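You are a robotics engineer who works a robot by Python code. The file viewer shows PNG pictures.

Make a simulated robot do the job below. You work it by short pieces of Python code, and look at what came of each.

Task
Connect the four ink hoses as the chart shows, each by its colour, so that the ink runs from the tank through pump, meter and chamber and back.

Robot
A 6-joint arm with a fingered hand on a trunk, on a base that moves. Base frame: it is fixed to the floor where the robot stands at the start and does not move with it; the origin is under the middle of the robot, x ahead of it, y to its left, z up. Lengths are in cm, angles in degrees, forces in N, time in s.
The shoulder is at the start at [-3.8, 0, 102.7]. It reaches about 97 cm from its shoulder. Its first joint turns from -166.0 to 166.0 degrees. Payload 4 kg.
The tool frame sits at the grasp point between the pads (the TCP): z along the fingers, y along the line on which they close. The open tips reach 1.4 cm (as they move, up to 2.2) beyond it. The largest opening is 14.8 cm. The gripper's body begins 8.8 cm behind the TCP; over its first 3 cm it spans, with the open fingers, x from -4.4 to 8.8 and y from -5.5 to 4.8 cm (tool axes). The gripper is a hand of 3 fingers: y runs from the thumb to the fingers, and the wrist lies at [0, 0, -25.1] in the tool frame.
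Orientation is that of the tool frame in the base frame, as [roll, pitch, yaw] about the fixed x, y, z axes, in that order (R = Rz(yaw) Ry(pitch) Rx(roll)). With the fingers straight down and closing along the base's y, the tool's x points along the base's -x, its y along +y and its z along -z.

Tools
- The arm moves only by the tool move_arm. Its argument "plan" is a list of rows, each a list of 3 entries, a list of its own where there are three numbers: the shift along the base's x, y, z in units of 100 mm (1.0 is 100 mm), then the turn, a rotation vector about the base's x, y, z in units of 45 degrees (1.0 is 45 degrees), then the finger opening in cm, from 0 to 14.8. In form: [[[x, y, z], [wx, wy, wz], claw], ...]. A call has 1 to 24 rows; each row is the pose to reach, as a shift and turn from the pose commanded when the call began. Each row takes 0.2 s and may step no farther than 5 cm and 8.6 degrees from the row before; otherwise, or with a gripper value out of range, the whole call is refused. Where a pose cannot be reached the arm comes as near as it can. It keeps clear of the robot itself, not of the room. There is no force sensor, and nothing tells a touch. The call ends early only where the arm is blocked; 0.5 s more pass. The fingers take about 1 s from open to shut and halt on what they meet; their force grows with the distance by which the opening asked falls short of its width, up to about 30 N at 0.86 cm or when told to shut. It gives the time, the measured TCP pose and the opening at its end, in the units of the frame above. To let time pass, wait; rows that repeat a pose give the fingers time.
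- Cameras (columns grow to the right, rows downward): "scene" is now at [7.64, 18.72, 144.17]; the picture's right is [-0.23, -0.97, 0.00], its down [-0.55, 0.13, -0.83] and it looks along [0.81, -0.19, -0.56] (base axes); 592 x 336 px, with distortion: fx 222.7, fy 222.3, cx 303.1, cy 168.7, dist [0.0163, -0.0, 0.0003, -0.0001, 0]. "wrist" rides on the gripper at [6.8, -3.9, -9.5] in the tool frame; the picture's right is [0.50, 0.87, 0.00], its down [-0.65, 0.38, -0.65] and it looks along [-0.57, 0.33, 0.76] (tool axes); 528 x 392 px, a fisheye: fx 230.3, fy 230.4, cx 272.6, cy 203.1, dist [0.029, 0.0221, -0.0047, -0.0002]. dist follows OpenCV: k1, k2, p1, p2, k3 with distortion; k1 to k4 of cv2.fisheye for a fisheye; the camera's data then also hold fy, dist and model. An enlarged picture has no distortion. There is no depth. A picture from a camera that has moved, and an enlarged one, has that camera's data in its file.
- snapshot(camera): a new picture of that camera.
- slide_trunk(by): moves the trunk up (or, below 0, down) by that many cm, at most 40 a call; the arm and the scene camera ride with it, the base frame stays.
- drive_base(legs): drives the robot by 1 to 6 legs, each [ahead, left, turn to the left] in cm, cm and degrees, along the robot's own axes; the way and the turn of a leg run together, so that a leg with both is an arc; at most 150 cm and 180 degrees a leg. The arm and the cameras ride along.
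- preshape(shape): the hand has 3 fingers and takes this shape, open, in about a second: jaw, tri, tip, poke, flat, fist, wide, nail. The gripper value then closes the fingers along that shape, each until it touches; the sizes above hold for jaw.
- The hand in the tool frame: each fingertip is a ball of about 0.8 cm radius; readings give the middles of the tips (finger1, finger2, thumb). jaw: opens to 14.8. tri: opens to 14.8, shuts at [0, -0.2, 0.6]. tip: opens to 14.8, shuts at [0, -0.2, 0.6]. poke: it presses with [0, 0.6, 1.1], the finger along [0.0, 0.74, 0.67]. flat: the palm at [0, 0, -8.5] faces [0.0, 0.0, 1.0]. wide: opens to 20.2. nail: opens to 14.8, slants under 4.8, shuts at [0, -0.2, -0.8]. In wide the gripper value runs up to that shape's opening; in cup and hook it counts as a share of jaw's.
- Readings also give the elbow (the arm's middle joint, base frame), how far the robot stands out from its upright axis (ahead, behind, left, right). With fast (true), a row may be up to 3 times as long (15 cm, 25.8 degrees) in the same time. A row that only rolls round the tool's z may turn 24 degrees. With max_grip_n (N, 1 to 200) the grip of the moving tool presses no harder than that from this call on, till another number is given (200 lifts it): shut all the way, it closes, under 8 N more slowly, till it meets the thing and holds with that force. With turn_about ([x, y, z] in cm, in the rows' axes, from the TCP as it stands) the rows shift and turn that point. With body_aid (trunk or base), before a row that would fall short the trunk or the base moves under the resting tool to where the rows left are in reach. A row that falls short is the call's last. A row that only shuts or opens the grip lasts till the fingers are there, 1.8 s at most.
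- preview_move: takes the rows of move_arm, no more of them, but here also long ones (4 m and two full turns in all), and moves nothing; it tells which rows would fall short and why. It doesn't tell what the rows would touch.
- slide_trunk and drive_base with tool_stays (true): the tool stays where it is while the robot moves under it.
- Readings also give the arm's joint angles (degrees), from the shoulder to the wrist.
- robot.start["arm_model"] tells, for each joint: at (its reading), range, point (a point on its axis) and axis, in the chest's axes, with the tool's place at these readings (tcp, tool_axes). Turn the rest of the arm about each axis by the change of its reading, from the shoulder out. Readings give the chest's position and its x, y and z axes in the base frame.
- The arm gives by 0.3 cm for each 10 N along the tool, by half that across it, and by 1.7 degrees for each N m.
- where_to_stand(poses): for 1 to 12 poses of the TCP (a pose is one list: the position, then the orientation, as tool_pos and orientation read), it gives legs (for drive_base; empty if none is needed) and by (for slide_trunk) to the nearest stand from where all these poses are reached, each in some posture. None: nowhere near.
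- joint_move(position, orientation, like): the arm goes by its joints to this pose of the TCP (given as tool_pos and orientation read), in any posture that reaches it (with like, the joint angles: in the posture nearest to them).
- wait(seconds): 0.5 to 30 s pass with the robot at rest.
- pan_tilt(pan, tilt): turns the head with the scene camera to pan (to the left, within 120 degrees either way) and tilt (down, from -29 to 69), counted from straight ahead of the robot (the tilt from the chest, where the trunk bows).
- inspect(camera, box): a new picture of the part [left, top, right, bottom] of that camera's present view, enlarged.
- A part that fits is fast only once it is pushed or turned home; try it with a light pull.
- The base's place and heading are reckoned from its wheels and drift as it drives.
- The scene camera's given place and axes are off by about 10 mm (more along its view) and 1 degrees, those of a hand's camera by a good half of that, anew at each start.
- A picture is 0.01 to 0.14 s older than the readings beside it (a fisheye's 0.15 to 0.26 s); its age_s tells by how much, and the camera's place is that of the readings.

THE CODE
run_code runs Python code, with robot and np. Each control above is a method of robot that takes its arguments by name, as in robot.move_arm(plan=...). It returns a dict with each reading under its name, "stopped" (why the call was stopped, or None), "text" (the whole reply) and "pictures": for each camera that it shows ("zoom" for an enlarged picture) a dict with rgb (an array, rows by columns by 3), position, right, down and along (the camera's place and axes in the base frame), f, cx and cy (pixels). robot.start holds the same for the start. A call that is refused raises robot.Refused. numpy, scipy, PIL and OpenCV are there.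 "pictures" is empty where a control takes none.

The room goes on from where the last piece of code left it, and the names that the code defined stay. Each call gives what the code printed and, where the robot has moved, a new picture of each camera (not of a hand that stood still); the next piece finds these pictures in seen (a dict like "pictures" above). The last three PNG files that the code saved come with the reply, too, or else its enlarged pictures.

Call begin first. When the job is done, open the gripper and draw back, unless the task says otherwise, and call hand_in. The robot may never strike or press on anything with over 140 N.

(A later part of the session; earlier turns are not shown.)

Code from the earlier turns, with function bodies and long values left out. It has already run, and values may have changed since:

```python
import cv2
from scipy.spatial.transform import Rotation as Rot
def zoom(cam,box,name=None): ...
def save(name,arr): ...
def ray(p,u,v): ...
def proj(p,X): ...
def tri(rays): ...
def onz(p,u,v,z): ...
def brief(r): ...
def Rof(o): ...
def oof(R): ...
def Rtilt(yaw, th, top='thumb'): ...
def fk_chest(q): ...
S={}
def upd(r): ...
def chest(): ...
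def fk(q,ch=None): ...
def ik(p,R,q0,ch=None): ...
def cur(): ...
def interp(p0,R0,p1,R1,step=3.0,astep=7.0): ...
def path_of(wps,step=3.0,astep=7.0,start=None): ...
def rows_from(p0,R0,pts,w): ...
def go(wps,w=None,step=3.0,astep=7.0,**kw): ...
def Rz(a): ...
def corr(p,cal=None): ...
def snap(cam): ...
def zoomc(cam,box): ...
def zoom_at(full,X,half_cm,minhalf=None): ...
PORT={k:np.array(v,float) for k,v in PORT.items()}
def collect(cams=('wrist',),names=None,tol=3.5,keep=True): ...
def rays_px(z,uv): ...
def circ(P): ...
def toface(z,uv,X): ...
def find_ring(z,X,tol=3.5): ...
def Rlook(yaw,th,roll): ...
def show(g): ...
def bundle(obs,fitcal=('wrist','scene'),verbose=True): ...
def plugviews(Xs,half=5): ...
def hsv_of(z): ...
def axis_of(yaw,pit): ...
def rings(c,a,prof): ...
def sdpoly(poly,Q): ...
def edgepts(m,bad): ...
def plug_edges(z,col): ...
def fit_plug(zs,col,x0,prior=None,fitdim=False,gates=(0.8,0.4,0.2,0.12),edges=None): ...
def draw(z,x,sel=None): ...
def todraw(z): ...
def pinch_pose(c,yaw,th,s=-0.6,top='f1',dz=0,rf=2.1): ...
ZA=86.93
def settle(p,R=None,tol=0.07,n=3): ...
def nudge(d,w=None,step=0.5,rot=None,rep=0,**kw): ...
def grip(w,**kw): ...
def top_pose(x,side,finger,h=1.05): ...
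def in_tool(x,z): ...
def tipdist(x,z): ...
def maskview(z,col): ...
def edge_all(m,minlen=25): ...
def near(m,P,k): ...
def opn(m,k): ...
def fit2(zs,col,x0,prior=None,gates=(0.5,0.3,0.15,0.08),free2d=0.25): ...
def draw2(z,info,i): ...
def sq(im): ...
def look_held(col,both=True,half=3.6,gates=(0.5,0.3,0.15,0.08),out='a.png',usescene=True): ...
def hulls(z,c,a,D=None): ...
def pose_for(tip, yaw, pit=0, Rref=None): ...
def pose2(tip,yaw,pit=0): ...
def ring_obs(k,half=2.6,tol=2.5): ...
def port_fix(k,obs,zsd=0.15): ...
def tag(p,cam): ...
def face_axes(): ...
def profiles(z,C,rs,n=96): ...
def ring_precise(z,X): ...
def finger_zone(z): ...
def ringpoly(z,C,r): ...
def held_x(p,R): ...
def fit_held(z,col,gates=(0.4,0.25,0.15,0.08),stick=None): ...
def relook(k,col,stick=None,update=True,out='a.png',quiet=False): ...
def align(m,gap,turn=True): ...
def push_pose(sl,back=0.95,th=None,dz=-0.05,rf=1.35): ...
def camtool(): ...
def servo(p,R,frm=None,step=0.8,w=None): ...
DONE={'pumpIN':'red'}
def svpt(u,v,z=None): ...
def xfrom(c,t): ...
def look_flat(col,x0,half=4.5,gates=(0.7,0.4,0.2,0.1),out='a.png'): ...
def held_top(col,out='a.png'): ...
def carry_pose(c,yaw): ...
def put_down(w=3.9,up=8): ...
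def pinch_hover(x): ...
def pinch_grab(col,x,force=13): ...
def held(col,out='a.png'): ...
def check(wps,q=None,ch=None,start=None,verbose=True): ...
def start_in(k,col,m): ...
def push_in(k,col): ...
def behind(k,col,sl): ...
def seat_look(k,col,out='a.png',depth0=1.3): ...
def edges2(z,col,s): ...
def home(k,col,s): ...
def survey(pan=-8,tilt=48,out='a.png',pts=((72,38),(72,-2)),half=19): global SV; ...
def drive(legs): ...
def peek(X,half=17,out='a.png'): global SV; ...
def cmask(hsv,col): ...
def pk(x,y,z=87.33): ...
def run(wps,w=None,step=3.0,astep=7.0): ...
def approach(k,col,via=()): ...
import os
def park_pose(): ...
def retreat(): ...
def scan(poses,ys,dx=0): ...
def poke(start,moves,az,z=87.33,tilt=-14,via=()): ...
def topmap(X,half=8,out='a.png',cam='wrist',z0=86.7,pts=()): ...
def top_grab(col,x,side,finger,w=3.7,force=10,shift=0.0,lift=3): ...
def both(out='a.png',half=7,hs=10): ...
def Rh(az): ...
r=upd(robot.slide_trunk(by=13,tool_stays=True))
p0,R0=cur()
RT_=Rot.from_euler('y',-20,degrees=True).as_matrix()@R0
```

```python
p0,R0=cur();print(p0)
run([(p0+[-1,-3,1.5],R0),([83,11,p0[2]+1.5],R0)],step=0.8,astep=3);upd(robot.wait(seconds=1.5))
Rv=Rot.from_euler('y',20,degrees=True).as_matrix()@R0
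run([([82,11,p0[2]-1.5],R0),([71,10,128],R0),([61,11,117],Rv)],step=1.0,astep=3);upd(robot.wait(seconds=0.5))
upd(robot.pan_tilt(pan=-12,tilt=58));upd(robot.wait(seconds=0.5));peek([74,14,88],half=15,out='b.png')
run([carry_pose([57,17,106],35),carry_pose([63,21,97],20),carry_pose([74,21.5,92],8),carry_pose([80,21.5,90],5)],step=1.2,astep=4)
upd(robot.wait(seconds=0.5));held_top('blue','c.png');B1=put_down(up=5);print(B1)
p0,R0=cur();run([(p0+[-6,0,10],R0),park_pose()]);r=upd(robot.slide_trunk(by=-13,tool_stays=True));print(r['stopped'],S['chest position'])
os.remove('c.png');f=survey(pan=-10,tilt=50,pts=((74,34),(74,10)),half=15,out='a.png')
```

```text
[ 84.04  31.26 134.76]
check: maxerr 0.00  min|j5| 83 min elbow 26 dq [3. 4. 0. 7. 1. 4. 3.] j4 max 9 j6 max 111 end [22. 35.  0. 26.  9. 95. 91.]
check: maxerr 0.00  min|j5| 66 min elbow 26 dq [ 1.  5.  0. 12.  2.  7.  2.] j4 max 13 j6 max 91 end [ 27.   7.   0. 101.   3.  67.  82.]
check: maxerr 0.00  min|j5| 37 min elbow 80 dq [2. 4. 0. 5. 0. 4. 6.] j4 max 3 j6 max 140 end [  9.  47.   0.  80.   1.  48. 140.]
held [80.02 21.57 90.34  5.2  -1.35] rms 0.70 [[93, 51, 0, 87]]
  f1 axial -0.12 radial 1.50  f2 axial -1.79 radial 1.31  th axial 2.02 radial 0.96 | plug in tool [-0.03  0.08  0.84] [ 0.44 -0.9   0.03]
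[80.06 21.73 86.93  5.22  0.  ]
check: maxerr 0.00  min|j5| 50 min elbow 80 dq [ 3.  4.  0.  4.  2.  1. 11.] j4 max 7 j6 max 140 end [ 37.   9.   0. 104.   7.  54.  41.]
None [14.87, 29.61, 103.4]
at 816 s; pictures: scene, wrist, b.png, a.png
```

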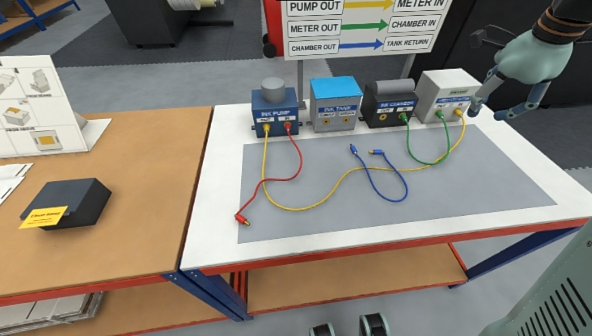

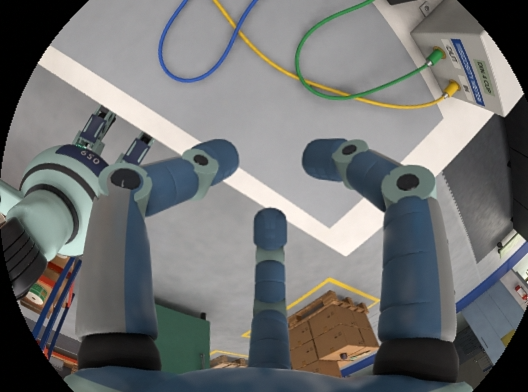

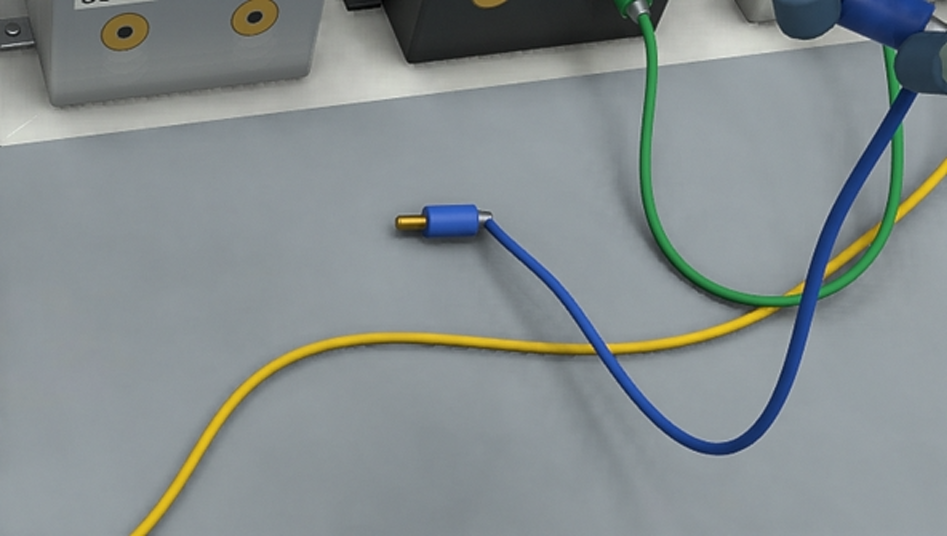

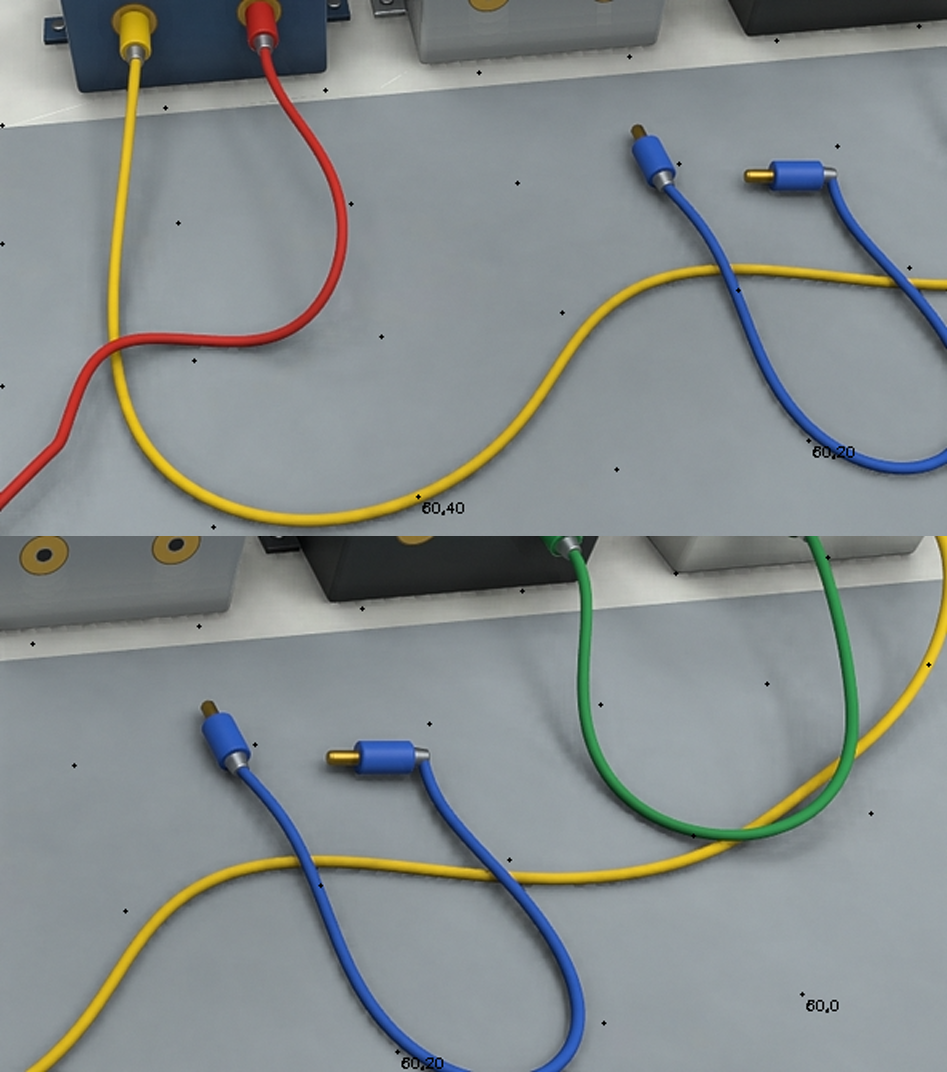

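```python
B1=xfrom((226,736+0),(208,705));B2=xfrom((386,757),(328,758));print(B1,B2)
drive([[0,21,-1]])
ph,RR=pinch_hover(B1)
run([([75,21,100],Rtilt(10,25,'f1')),(ph+[0,0,3],RR),(ph,RR)],w=3.6);upd(robot.wait(seconds=0.5));B1=look_flat('blue',B1,out='c.png')
x=pinch_grab('blue',B1);os.rename('a.png','c.png')
k='tankRET';col='blue';PORT[k]=PORT[k]+[-0.5,0.6,0.15]
m=approach(k,col);os.remove('b.png')
```

```text
[80.53 21.55 86.93  5.1   0.  ] [77.62 13.63 86.93 82.13  0.  ]
base [21.44, 50.82, 0.0] None [60.79, 23.59, 114.85] 3.92
check: maxerr 0.00  min|j5| 37 min elbow 80 dq [ 1.  4.  0.  6. 17.  7. 16.] j4 max 104 j6 max 71 end [ 39.  30.   0. 104. 104.  40. -71.]
plug blue [80.32 21.69 86.89  2.15 -0.15] rms 0.61 [[121, 49, 28, 26]] score 35
plug blue [80.3  21.81 86.88  2.35 -0.78] rms 0.67 [[126, 50, 39, 30]] score 35
left to go [ 0.12  0.02 -0.4 ]
{'stopped': None, 'time_s': 829.9, 'tool_pos': [79.91, 21.7, 92.37], 'orientation': [144.9, -45.3, 47.1], 'width': 2.26, 'fingertips': [[0.88, 0.48, 0.36], [-1.46, 0.76, 0.47], [-0.07, -1.8, 0.47]], 'joint angles': [36.4, 28.7, 0.0, 101.2, 103.8, 35.8, -65.3]}
held [80.47 21.88 91.1   1.91 -2.76] rms 0.80 [[52, 45, 53, 192]]
  f1 axial 0.23 radial 1.91  f2 axial -0.68 radial 1.53  th axial -0.73 radial 1.42 | plug in tool [-0.58 -0.47  1.19] [0.46 0.27 0.84]
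check: maxerr 0.00  min|j5| 26 min elbow 82 dq [2. 3. 0. 5. 5. 2. 5.] j4 max 113 j6 max 68 end [ 29.  38.   0.  82. 103.  26. -55.]
check: maxerr 0.00  min|j5| 31 min elbow 97 dq [2. 1. 0. 2. 5. 2. 2.] j4 max 113 j6 max 68 end [ 33.  31.   0.  97. 113.  31. -68.]
gap 3.84 left 0.09 up -0.35 | yaw 1.4 pit 0.1 | ring [91.77 21.72 91.33] 144 | fit 0.91 [49, 53, 55, 196] in tool [-0.52 -0.45  1.26] tool [84.23 21.73 92.92]
map shift [-0.34  0.16 -0.03]
gap 2.44 left 0.02 up -0.03 | yaw -0.1 pit -0.0 | ring [91.72 21.73 91.37] 144 | fit 0.95 [54, 53, 54, 185] in tool [-0.51 -0.45  1.25] tool [85.57 21.84 92.63]
at 833 s; pictures: scene, wrist, c.png, a.png
```

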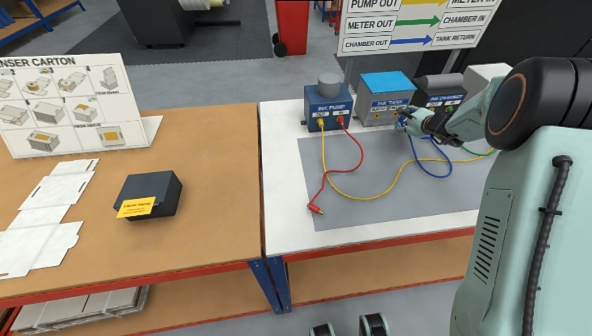

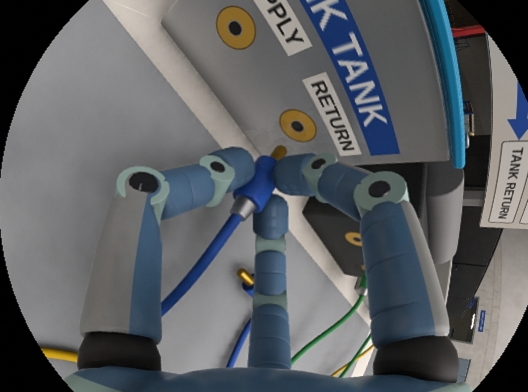

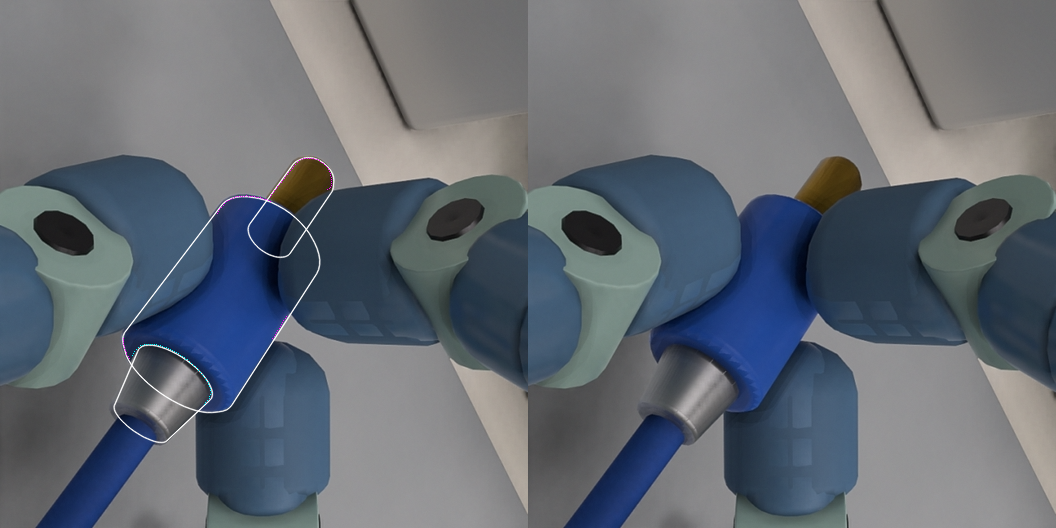

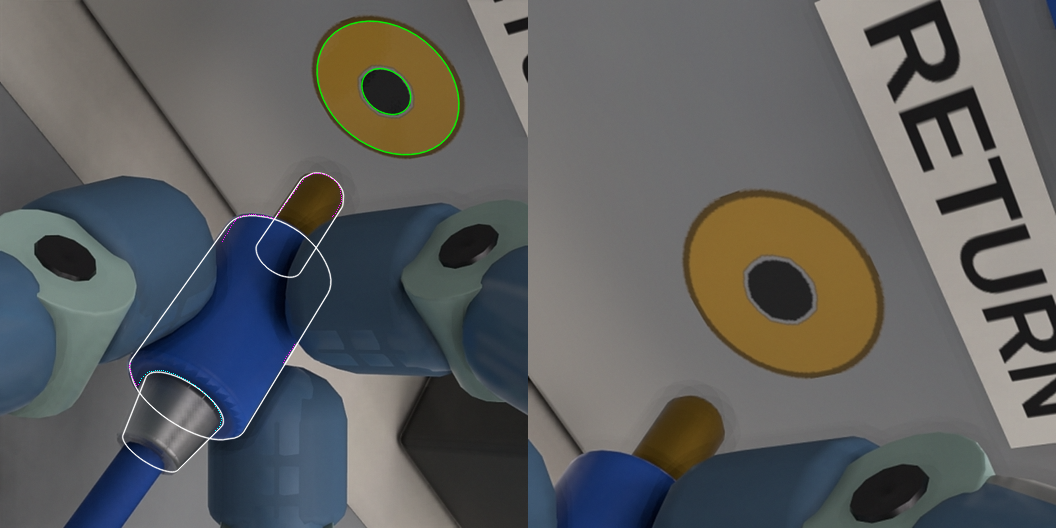

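```python
m=start_in(k,col,m);os.rename('a.png','d.png')
if m['gap']>-0.22: raise RuntimeError('tip not in')
sl=push_in(k,col);s=behind(k,col,sl);sl=home(k,col,s)
os.remove('c.png');os.remove('b.png')
```

```text
gap 0.94 left -0.14 up 0.14 | yaw 0.8 pit -0.2 | ring [91.79 21.71 91.38] 114 | fit 0.77 [56, 21, 55, 168] in tool [-0.5  -0.47  1.27] tool [87.14 21.85 92.5 ]
gap 0.23 left -0.02 up 0.14 | yaw 1.1 pit -0.2 | ring [91.72 21.76 91.37] 90 | fit 0.78 [51, 4, 54, 183] in tool [-0.5  -0.48  1.27] tool [87.78 21.74 92.48]
gap 0.26 left 0.13 up -0.07 | yaw 0.3 pit 0.1 | ring [91.8  21.76 91.47] 100 | fit 0.88 [53, 2, 56, 188] in tool [-0.51 -0.46  1.26] tool [87.83 21.65 92.78]
gap 0.24 left 0.02 up -0.06 | yaw 0.3 pit 0.1 | ring [91.89 21.75 91.45] 94 | fit 0.96 [50, 2, 55, 193] in tool [-0.51 -0.46  1.26] tool [87.94 21.74 92.74]
gap -0.23 left 0.10 up -0.02 | yaw -1.0 pit 0.6 | ring [91.72 21.79 91.26] 85 | fit 0.90 [66, 0, 55, 189] in tool [-0.54 -0.46  1.23] tool [88.29 21.77 92.5 ]
{'stopped': None, 'time_s': 839.7, 'tool_pos': [88.49, 21.72, 92.68], 'orientation': [141.5, -47.1, 43.7], 'width': 2.21, 'fingertips': [[0.88, 0.48, 0.36], [-1.45, 0.71, 0.41], [-0.07, -1.8, 0.47]], 'joint angles': [29.8, 35.2, 0.0, 88.3, 110.5, 26.3, -62.4]}
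gap -0.72 left 0.06 up 0.06 | yaw 1.0 pit -2.5 | ring [91.88 21.88 91.44] 75 | fit 0.78 [51, 0, 58, 174] in tool [-0.6  -0.46  1.13] tool [89.06 21.8  92.74]
gap -1.05 left 0.05 up 0.02 | yaw 0.7 pit -1.6 | ring [91.72 21.71 91.4 ] 64 | fit 0.77 [48, 0, 57, 179] in tool [-0.62 -0.48  1.09] tool [89.26 21.64 92.71]
tankRET depth 1.05 yaw 0.4 pit 0.9 ring [91.75 21.73 91.32] 83 fit 0.49 [245, 0, 62, 0]
tankRET depth 1.09 yaw -0.2 pit 0.8 ring [91.72 21.87 91.46] 66 fit 0.65 [178, 0, 65, 51]
rest [-0.05  0.13  0.03]
tankRET depth 0.94 yaw -3.2 pit -0.3 ring [91.64 21.76 91.5 ] 75 fit 0.54 [108, 0, 26, 63]
  f1 axial -1.25 radial 1.58  f2 axial -2.20 radial 1.35  th axial -2.44 radial 0.90 | plug in tool [0.68 0.27 2.4 ] [0.46 0.33 0.82]
tankRET depth 1.04 yaw -1.8 pit 2.7 ring [91.82 21.82 91.49] 68 fit 0.45 [97, 0, 26, 112]
  cmd 1.2 moved [ 0.74 -0.04 -0.06] 1.33
tankRET depth 1.18 yaw -1.9 pit 2.1 ring [91.64 21.79 91.54] 66 fit 0.44 [94, 0, 27, 114]
  cmd 1.7 moved [ 0.82 -0.15  0.01] 1.35
tankRET depth 1.55 yaw -2.1 pit 1.2 ring [91.81 21.73 91.65] 60 fit 0.43 [93, 0, 27, 133]
  cmd 2.0 moved [ 1.37 -0.22  0.16] 1.34
tankRET depth 1.64 yaw 0.3 pit 2.5 ring [91.8  21.74 91.31] 71 fit 0.53 [231, 0, 60, 0]
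at 862 s; pictures: scene, wrist, d.png, a.png
```

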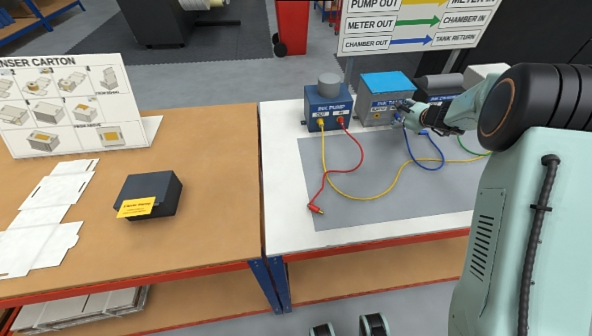

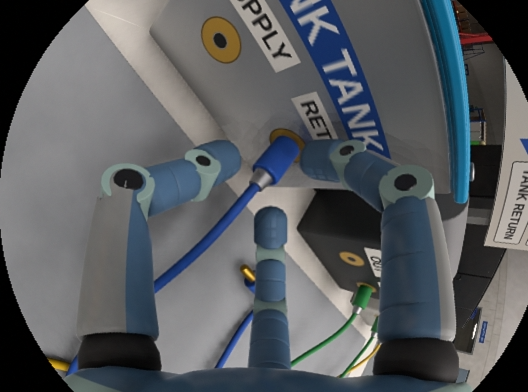

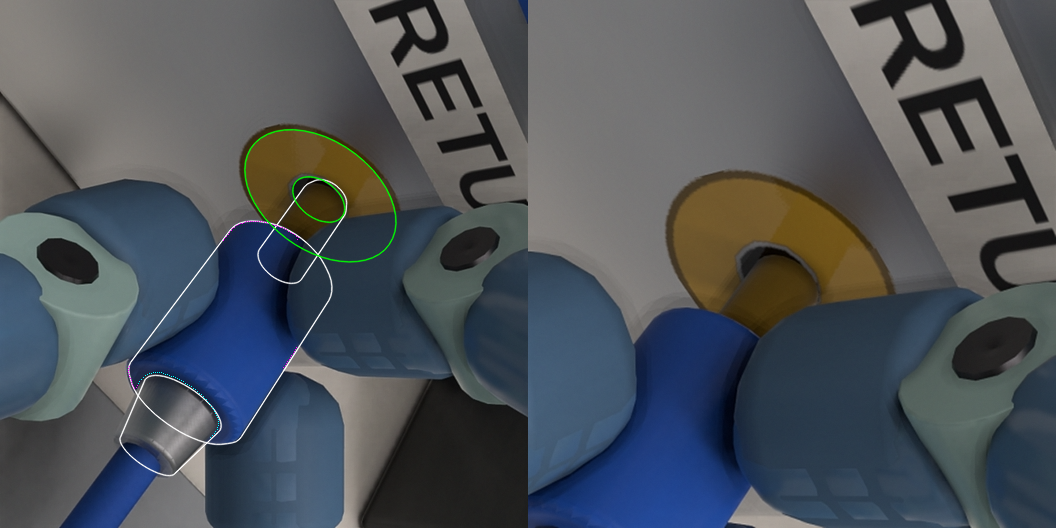

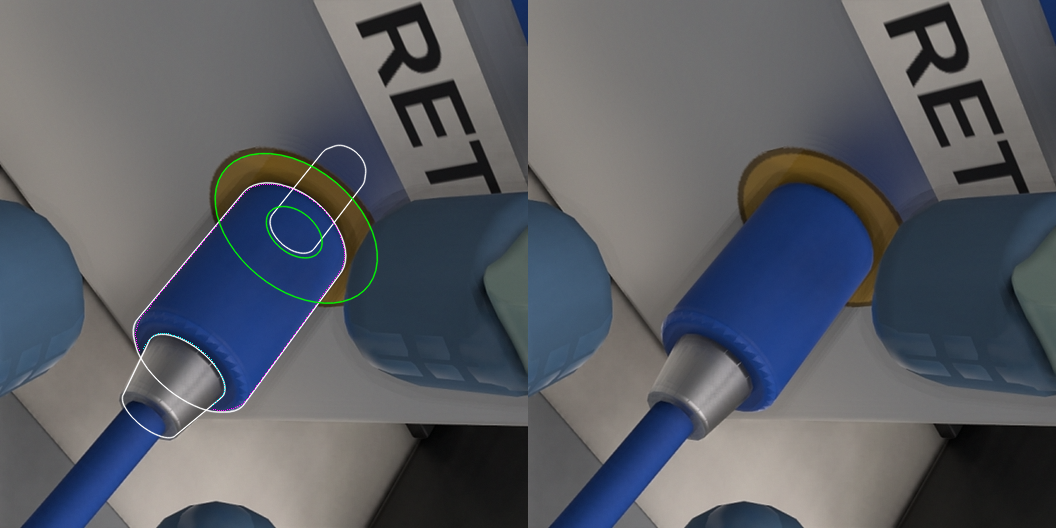

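```python
DONE[k]=col;retreat();drive([[0,-16,0]])
pp,RR=top_pose(B2,1,'f1')
run([([70,12,106],Rtilt(80,0,'f1')),(pp+[0,0,10],RR),(pp+[0,0,5],RR)],w=3.9);upd(robot.wait(seconds=0.5));B2=look_flat('blue',B2,out='b.png')
x=top_grab('blue',B2,1,'f1')
run([carry_pose([79,11,90],30),carry_pose([81,9.5,89.3],-12)],step=1.0,astep=6)
B2=put_down(up=4);upd(robot.wait(seconds=0.5));B2=look_flat('blue',B2,out='b.png');topmap(B2-[2,0,0,0,0],out='c.png');os.remove('b.png')
```

```text
check: maxerr 0.00  min|j5| 26 min elbow 78 dq [ 1.  4.  0.  4. 22.  9. 21.] j4 max 100 j6 max 53 end [37.  4.  0. 81.  9. 77. 42.]
base [21.68, 34.53, 0.1] None [61.7, 9.05, 114.83] 3.93
check: maxerr 0.00  min|j5| 71 min elbow 57 dq [1. 1. 0. 3. 1. 4. 6.] j4 max 10 j6 max 133 end [  20.   37.    0.   62.    4.   71. -133.]
plug blue [76.93 13.01 86.93 87.56  0.5 ] rms 1.20 [[19, 0, 30, 0]] score -1
target [77.38 12.99 87.56] at [77.34 13.02 87.68]
0.0 [[1.24, 0.61, 0.67], [-0.7, 0.55, 0.8], [-0.04, -0.71, 0.84]]
held [76.87 12.67 89.43 84.03  5.55] rms 1.83 [[10, 0, 8, 39]]
  f1 axial 0.12 radial 0.92  f2 axial 1.14 radial 0.87  th axial -0.28 radial 1.04 | plug in tool [0.62 0.09 1.12] [-0.55  0.83 -0.09]
check: maxerr 0.00  min|j5| 67 min elbow 46 dq [0. 1. 0. 2. 0. 1. 7.] j4 max 5 j6 max 141 end [ 23.  48.   0.  46.   4.  76. -45.]
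plug blue [ 82.49  11.22  86.93 -11.87   0.  ] rms 0.00 [[0, 0, 0, 0]] score 3
at 889 s; pictures: scene, wrist, a.png, c.png
```

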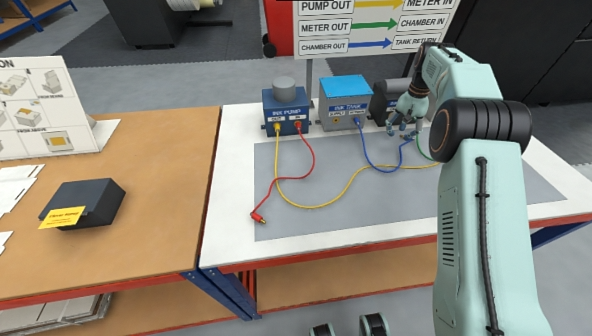

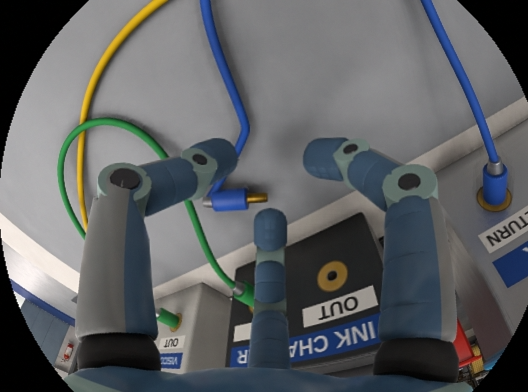

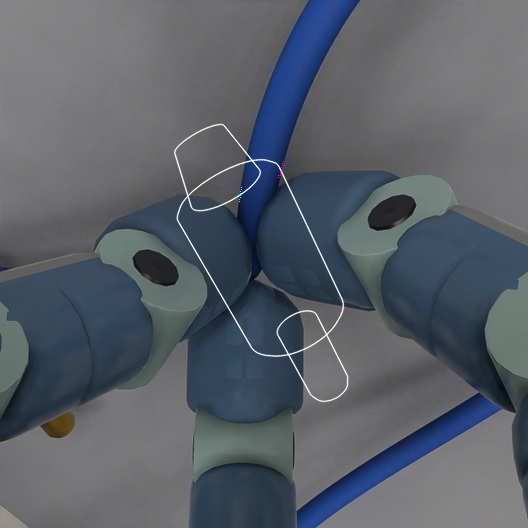

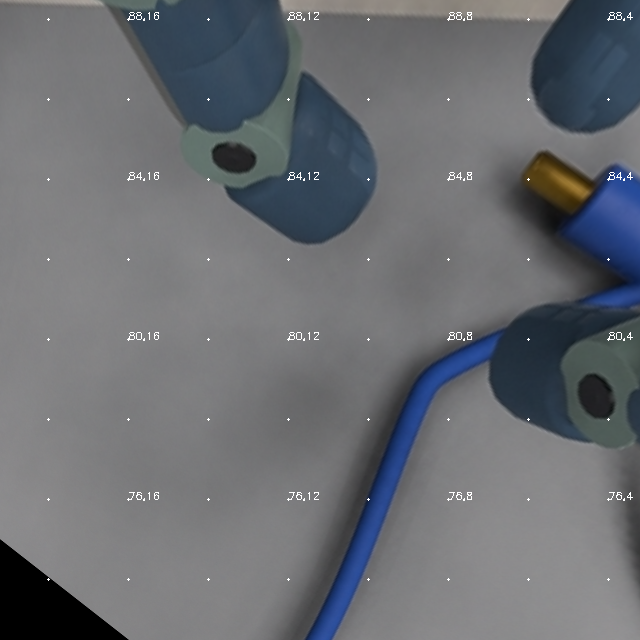

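```python
_lf=look_flat
import io,contextlib
def look_flat(col,x0,**kw):
    buf=io.StringIO()
    with contextlib.redirect_stdout(buf): x=_lf(col,x0,**kw)
    t=buf.getvalue();print(t,end='')
    if float(t.split('score')[1])<22: raise RuntimeError('plug not found')
    return x
p0,R0=cur();run([(p0+[-2,0,5],R0),([79,6,98],Rtilt(-20,0,'f1'))],w=8);upd(robot.wait(seconds=0.5))
topmap(np.array([80,6,0]),half=10)
```

```text
check: maxerr 0.00  min|j5| 79 min elbow 38 dq [1. 3. 0. 2. 0. 2. 7.] j4 max 5 j6 max 53 end [27. 45.  0. 38.  5. 87. 53.]
at 894 s; pictures: scene, wrist, a.png
```

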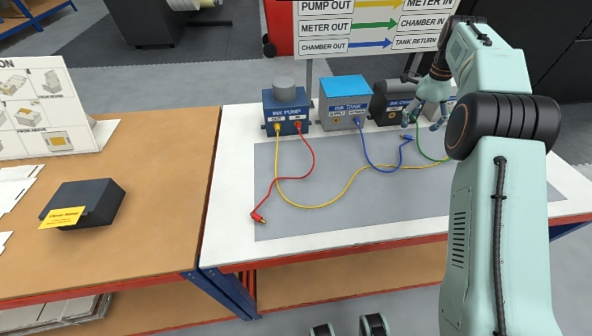

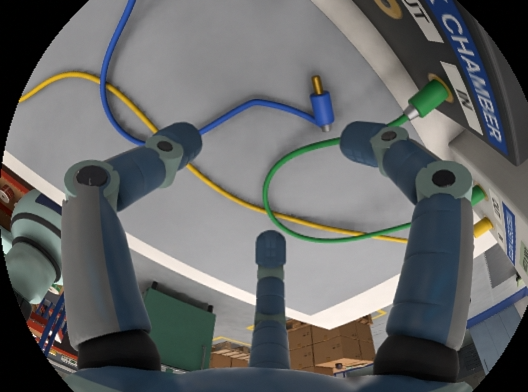

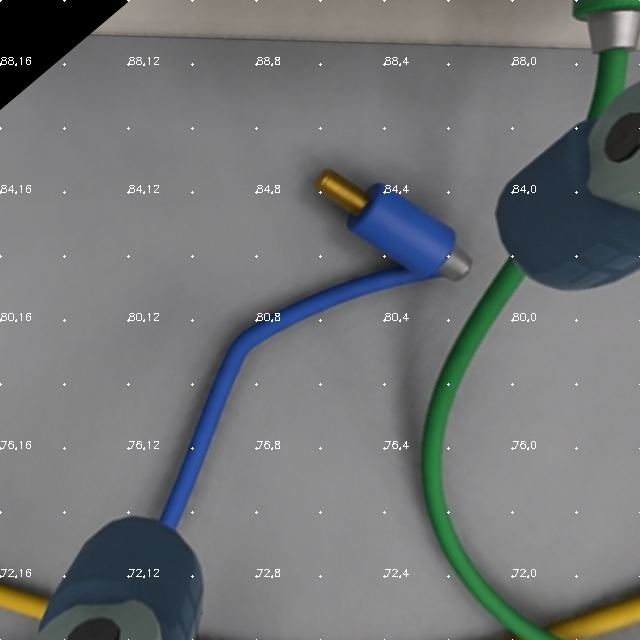

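```python
poke([78.4,6.7],[[0,4.5],[-1.5,4.0]],-10,z=87.27,tilt=-18)
nudge([0.0,-1.0,0]);nudge([0,0,7],step=1.5,rep=1);run([([78,10,98],Rtilt(-20,0,'f1'))],w=8);upd(robot.wait(seconds=0.5))
topmap(np.array([79,10,0]),half=10)
```

```text
check: maxerr 0.00  min|j5| 87 min elbow 29 dq [1. 3. 0. 4. 2. 6. 3.] j4 max 5 j6 max 53 end [ 25.  54.   0.  29.  -0. 105.  44.]
tips [[78.57  6.67 87.43]
 [71.12  3.84 89.59]
 [72.56 11.96 89.53]]
check: maxerr 0.00  min|j5| 80 min elbow 50 dq [1. 1. 0. 1. 1. 6. 2.] j4 max 4 j6 max 56 end [24. 38.  0. 52.  4. 80. 56.]
at 908 s; pictures: scene, wrist, a.png
```

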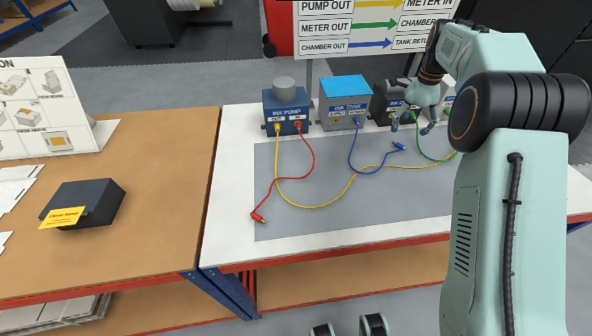

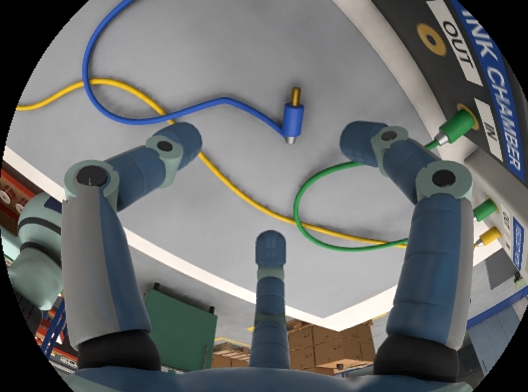

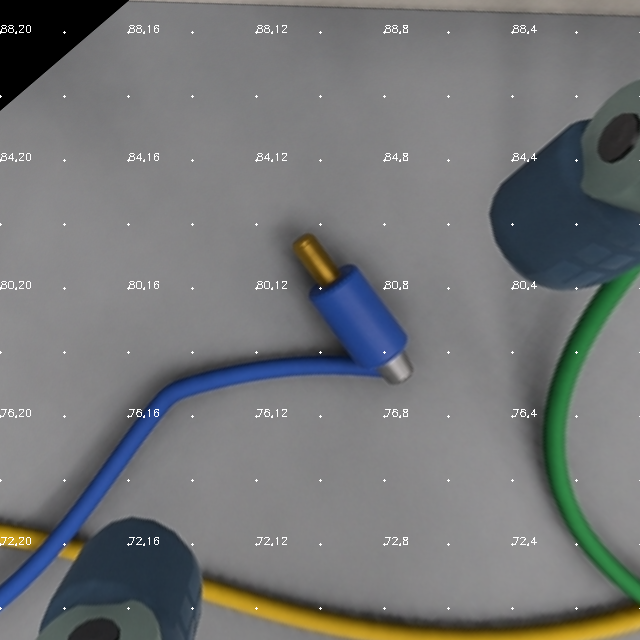

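```python
import inspect as _i
print(PORT)
print(cur())
```

```text
{'pumpOUT': array([93.19, 51.15, 91.34]), 'pumpIN': array([93.3 , 42.9 , 91.35]), 'tankSUP': array([92.89, 28.56, 91.25]), 'tankRET': array([91.77, 21.72, 91.33]), 'chOUT': array([92.02,  6.48, 91.14]), 'chIN': array([91.2 , -0.5 , 91.36]), 'mOUT': array([ 90.62, -14.8 ,  91.46]), 'mIN': array([ 90.67, -23.  ,  91.44])}
(array([77.79, 10.12, 97.86]), array([[ 0.98,  0.18,  0.  ],
       [ 0.18, -0.98, -0.  ],
       [ 0.  ,  0.  , -1.  ]]))
at 908 s; pictures: none, as the robot has not moved
```

```python
topmap([78,10],half=11,out='a.png')
f=snap('scene'); save('b.png',cv2.resize(f['rgb'],None,fx=2,fy=2,interpolation=cv2.INTER_CUBIC))
f=snap('wrist'); save('c.png',cv2.resize(f['rgb'],None,fx=2,fy=2,interpolation=cv2.INTER_CUBIC))
brief(S)
```

```text
{'stopped': None, 'time_s': 907.8, 'tool_pos': [77.79, 10.12, 97.86], 'orientation': [179.9, -0.2, 10.6], 'width': 7.94, 'fingertips': [[4.12, 2.41, 0.51], [-4.14, 2.39, 0.59], [-0.02, -4.75, 0.66]], 'joint angles': [23.9, 37.4, 0.0, 53.1, 4.5, 79.5, 55.3]}
at 908 s; pictures: a.png, b.png, c.png
```

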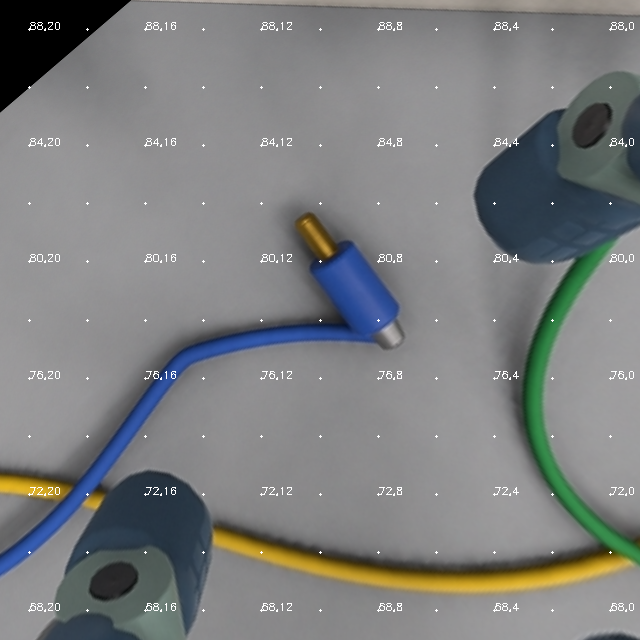

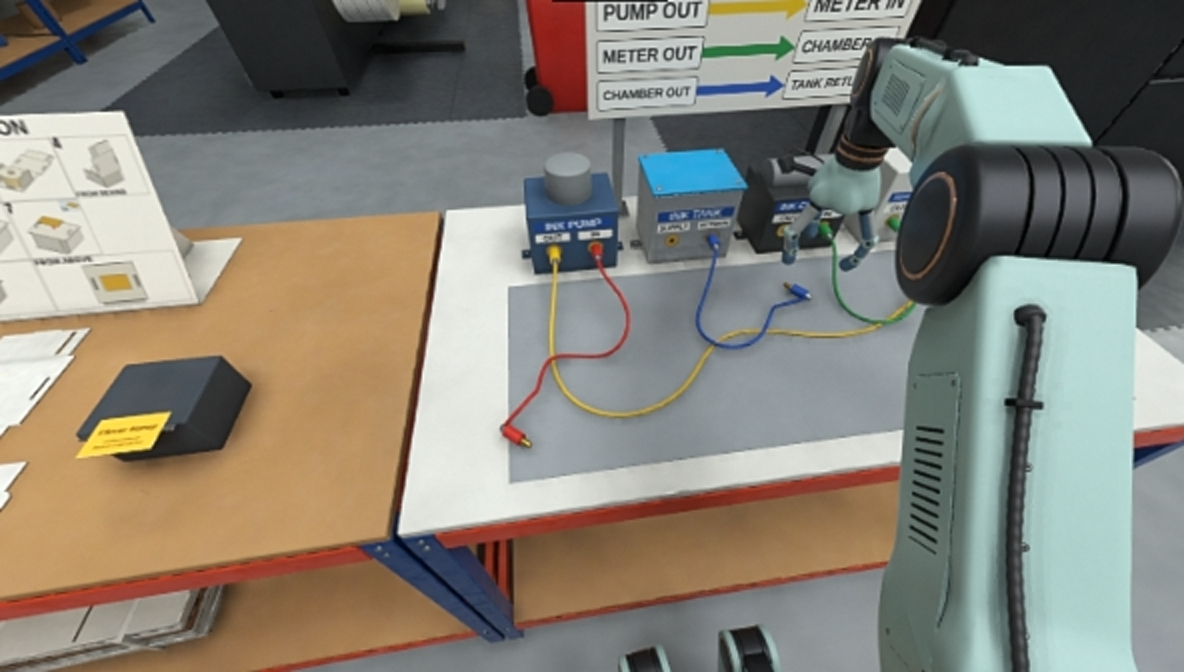

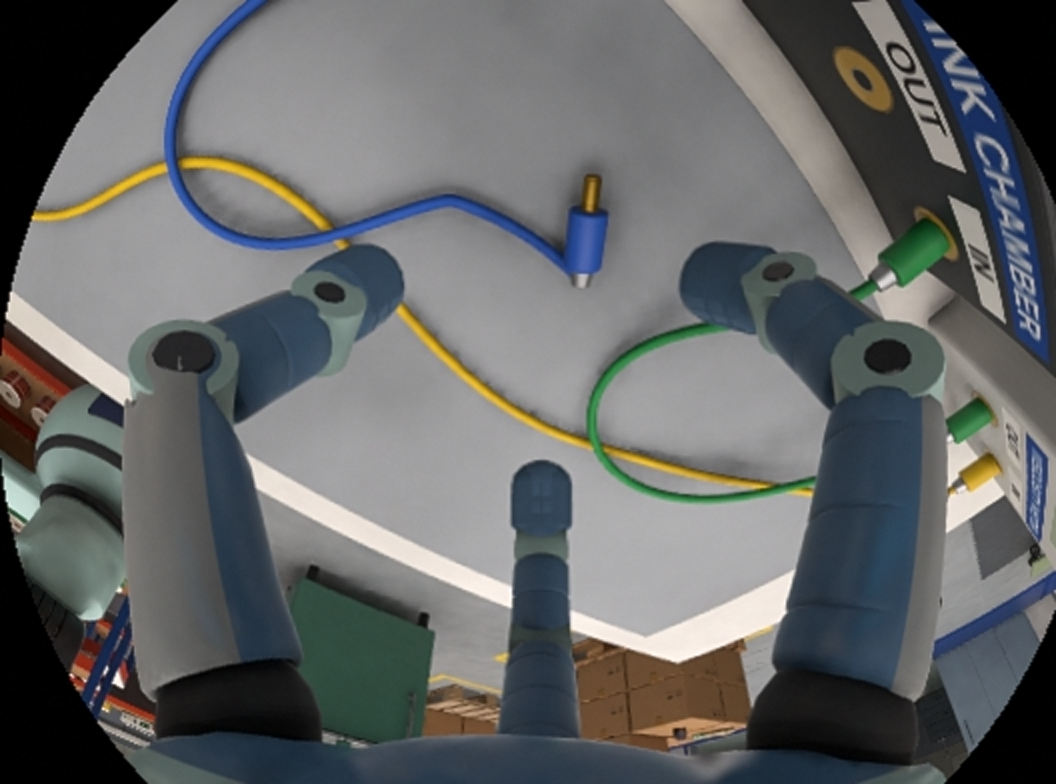

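```python
poke([80.1,11.9],[[1.05,-1.45],[0.6,-2.0]],-20,z=87.3,tilt=-14)
nudge([-0.3,0.8,0],step=0.4);nudge([0,0,6],step=1.5,rep=1);upd(robot.wait(seconds=0.7))
topmap([78,10],half=11,out='a.png')
```

```text
check: maxerr 0.00  min|j5| 80 min elbow 44 dq [1. 3. 0. 3. 1. 5. 1.] j4 max 4 j6 max 59 end [21. 46.  0. 44.  4. 94. 59.]
tips [[79.99 11.42 87.12]
 [72.08 10.   88.85]
 [74.91 17.74 88.72]]
at 918 s; pictures: scene, wrist, a.png
```

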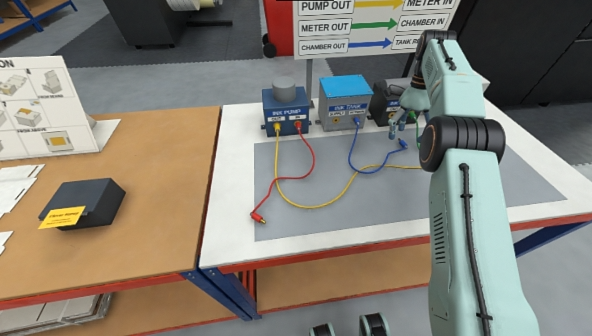

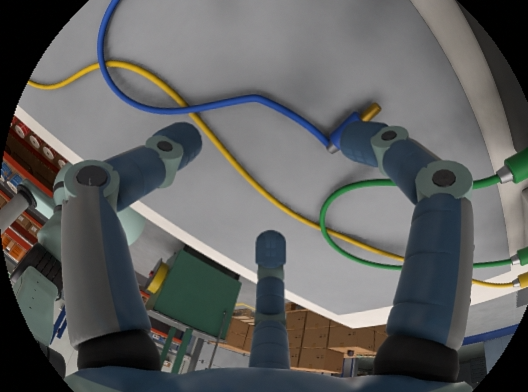

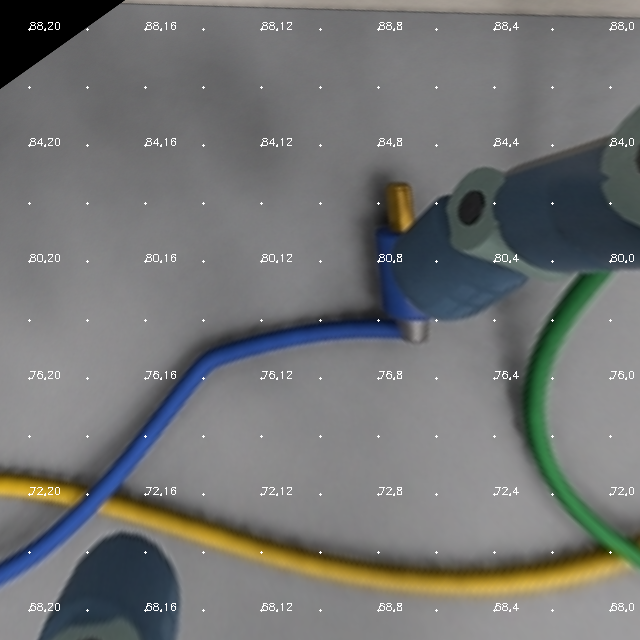

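```python
x=np.array([79.6,6.95,ZA,5,0])
pp,RR=top_pose(x,1,'f1')
p0,R0=cur()
run([(p0+[-1,0,3],Rtilt(0,-5,'f1')),(pp+[-1,1,10],Rtilt(50,0,'f1')),(pp+[0,0,8],RR),(pp+[0,0,5],RR)],w=3.9)
upd(robot.wait(seconds=0.7))
x=look_flat('blue',x,out='b.png');print(x)
topmap([78,10],half=11,out='a.png')
```

```text
check: maxerr 0.00  min|j5| 79 min elbow 25 dq [ 0.  6.  0. 11.  1.  7.  7.] j4 max 5 j6 max 61 end [ 26.  47.   0.  45.   5.  79. -61.]
plug blue [79.71  6.88 86.88  5.7  -0.02] rms 0.53 [[165, 59, 37, 0]] score 34
[79.71  6.88 86.88  5.7  -0.02]
at 923 s; pictures: scene, wrist, b.png, a.png
```

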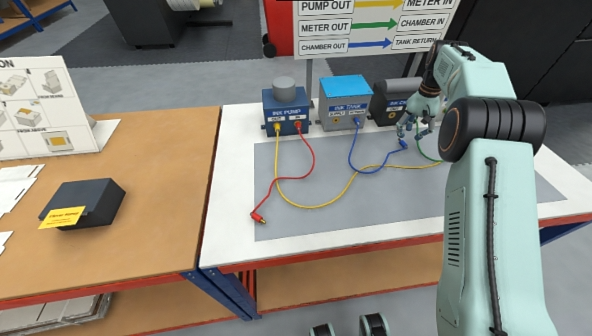

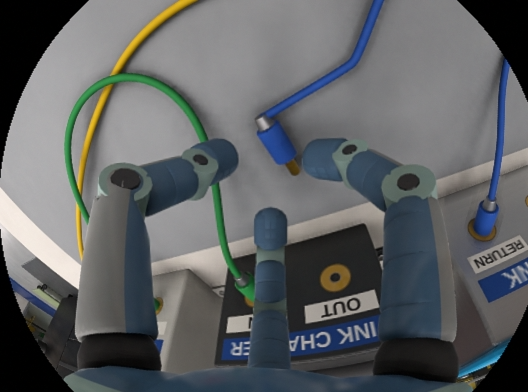

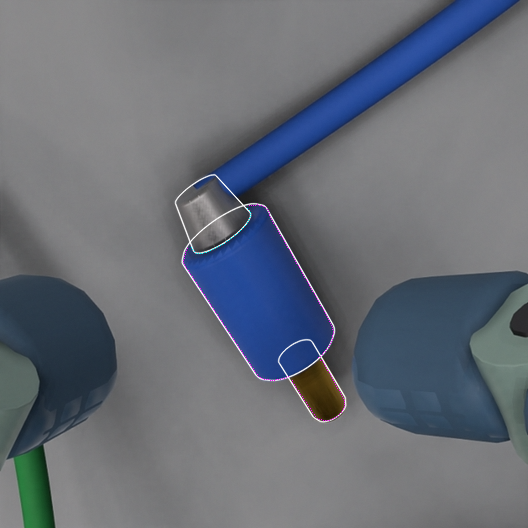

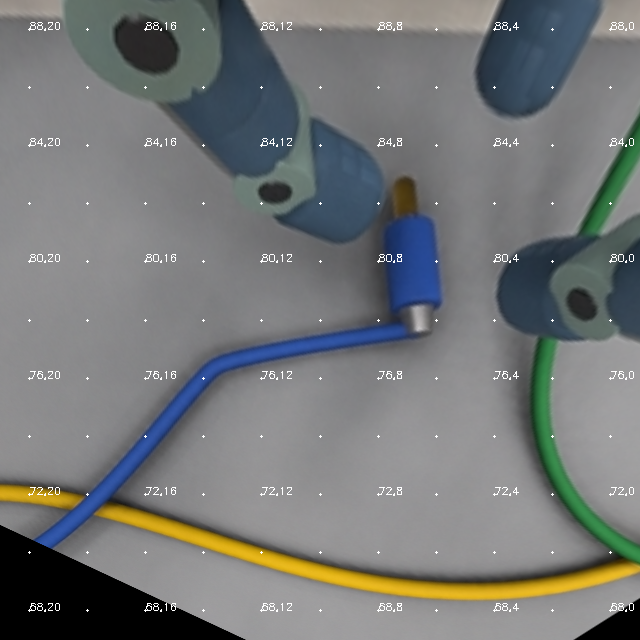

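```python
h=top_grab('blue',x,1,'f1',w=3.7,shift=0.0,lift=2);print(h)
topmap([77,12],half=12,out='b.png')
```

```text
target [79.76  6.43 87.56] at [79.95  6.47 87.74]
2.12 [[1.67, 0.93, 0.63], [-1.39, 0.68, 0.56], [0.02, -1.52, 0.43]]
held [79.59  7.06 88.63 -1.79  1.05] rms 0.82 [[69, 44, 43, 127]]
  f1 axial 0.19 radial 1.38  f2 axial 1.85 radial 1.26  th axial -0.75 radial 1.51 | plug in tool [ 0.7  -0.04  0.87] [-0.61  0.79 -0.01]
[79.59  7.06 88.63 -1.79  1.05]
at 929 s; pictures: scene, wrist, a.png, b.png
```

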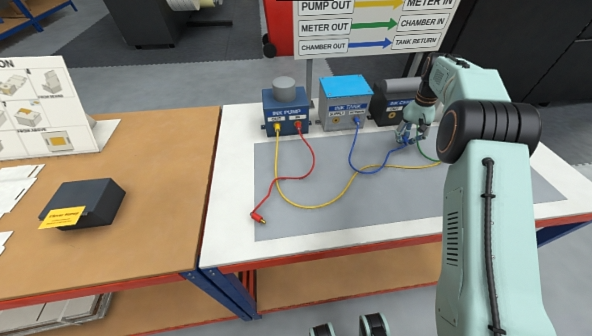

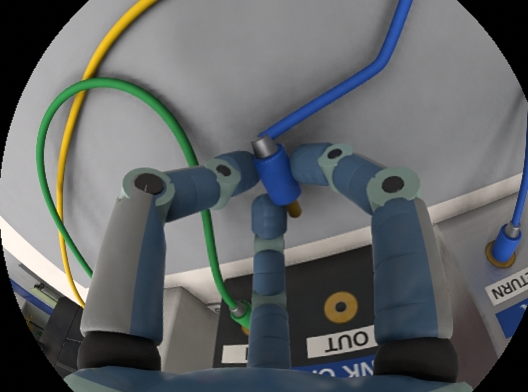

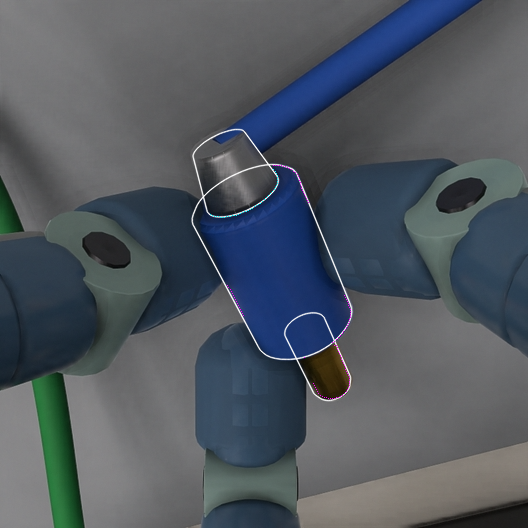

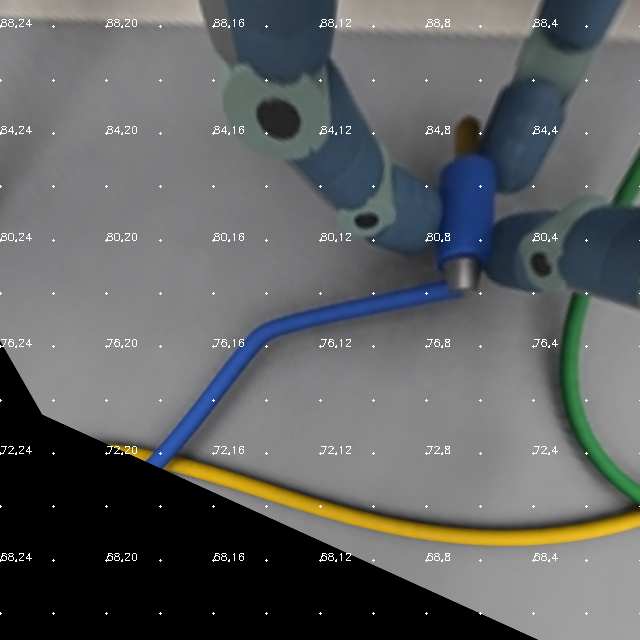

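```python
run([carry_pose([76,8,88.6],-2),carry_pose([72.5,9,88.6],-8)],step=1.2,astep=5);upd(robot.wait(seconds=0.5))
topmap([73,15],half=14,out='a.png')
run([carry_pose([76,12,88.2],-10),carry_pose([80,13,88.2],-12)],step=1.2,astep=5);upd(robot.wait(seconds=0.7))
topmap([75,15],half=14,out='b.png')
peek([76,15,86.5],half=20,out='c.png');print(S['width'])
```

```text
check: maxerr 0.00  min|j5| 62 min elbow 47 dq [0. 4. 0. 9. 0. 4. 2.] j4 max 5 j6 max 63 end [ 27.  34.   0.  74.   5.  62. -58.]
check: maxerr 0.00  min|j5| 62 min elbow 55 dq [2. 3. 0. 7. 0. 3. 4.] j4 max 5 j6 max 59 end [ 20.  44.   0.  55.   4.  71. -47.]
2.15
at 934 s; pictures: scene, wrist, a.png, b.png, c.png
```

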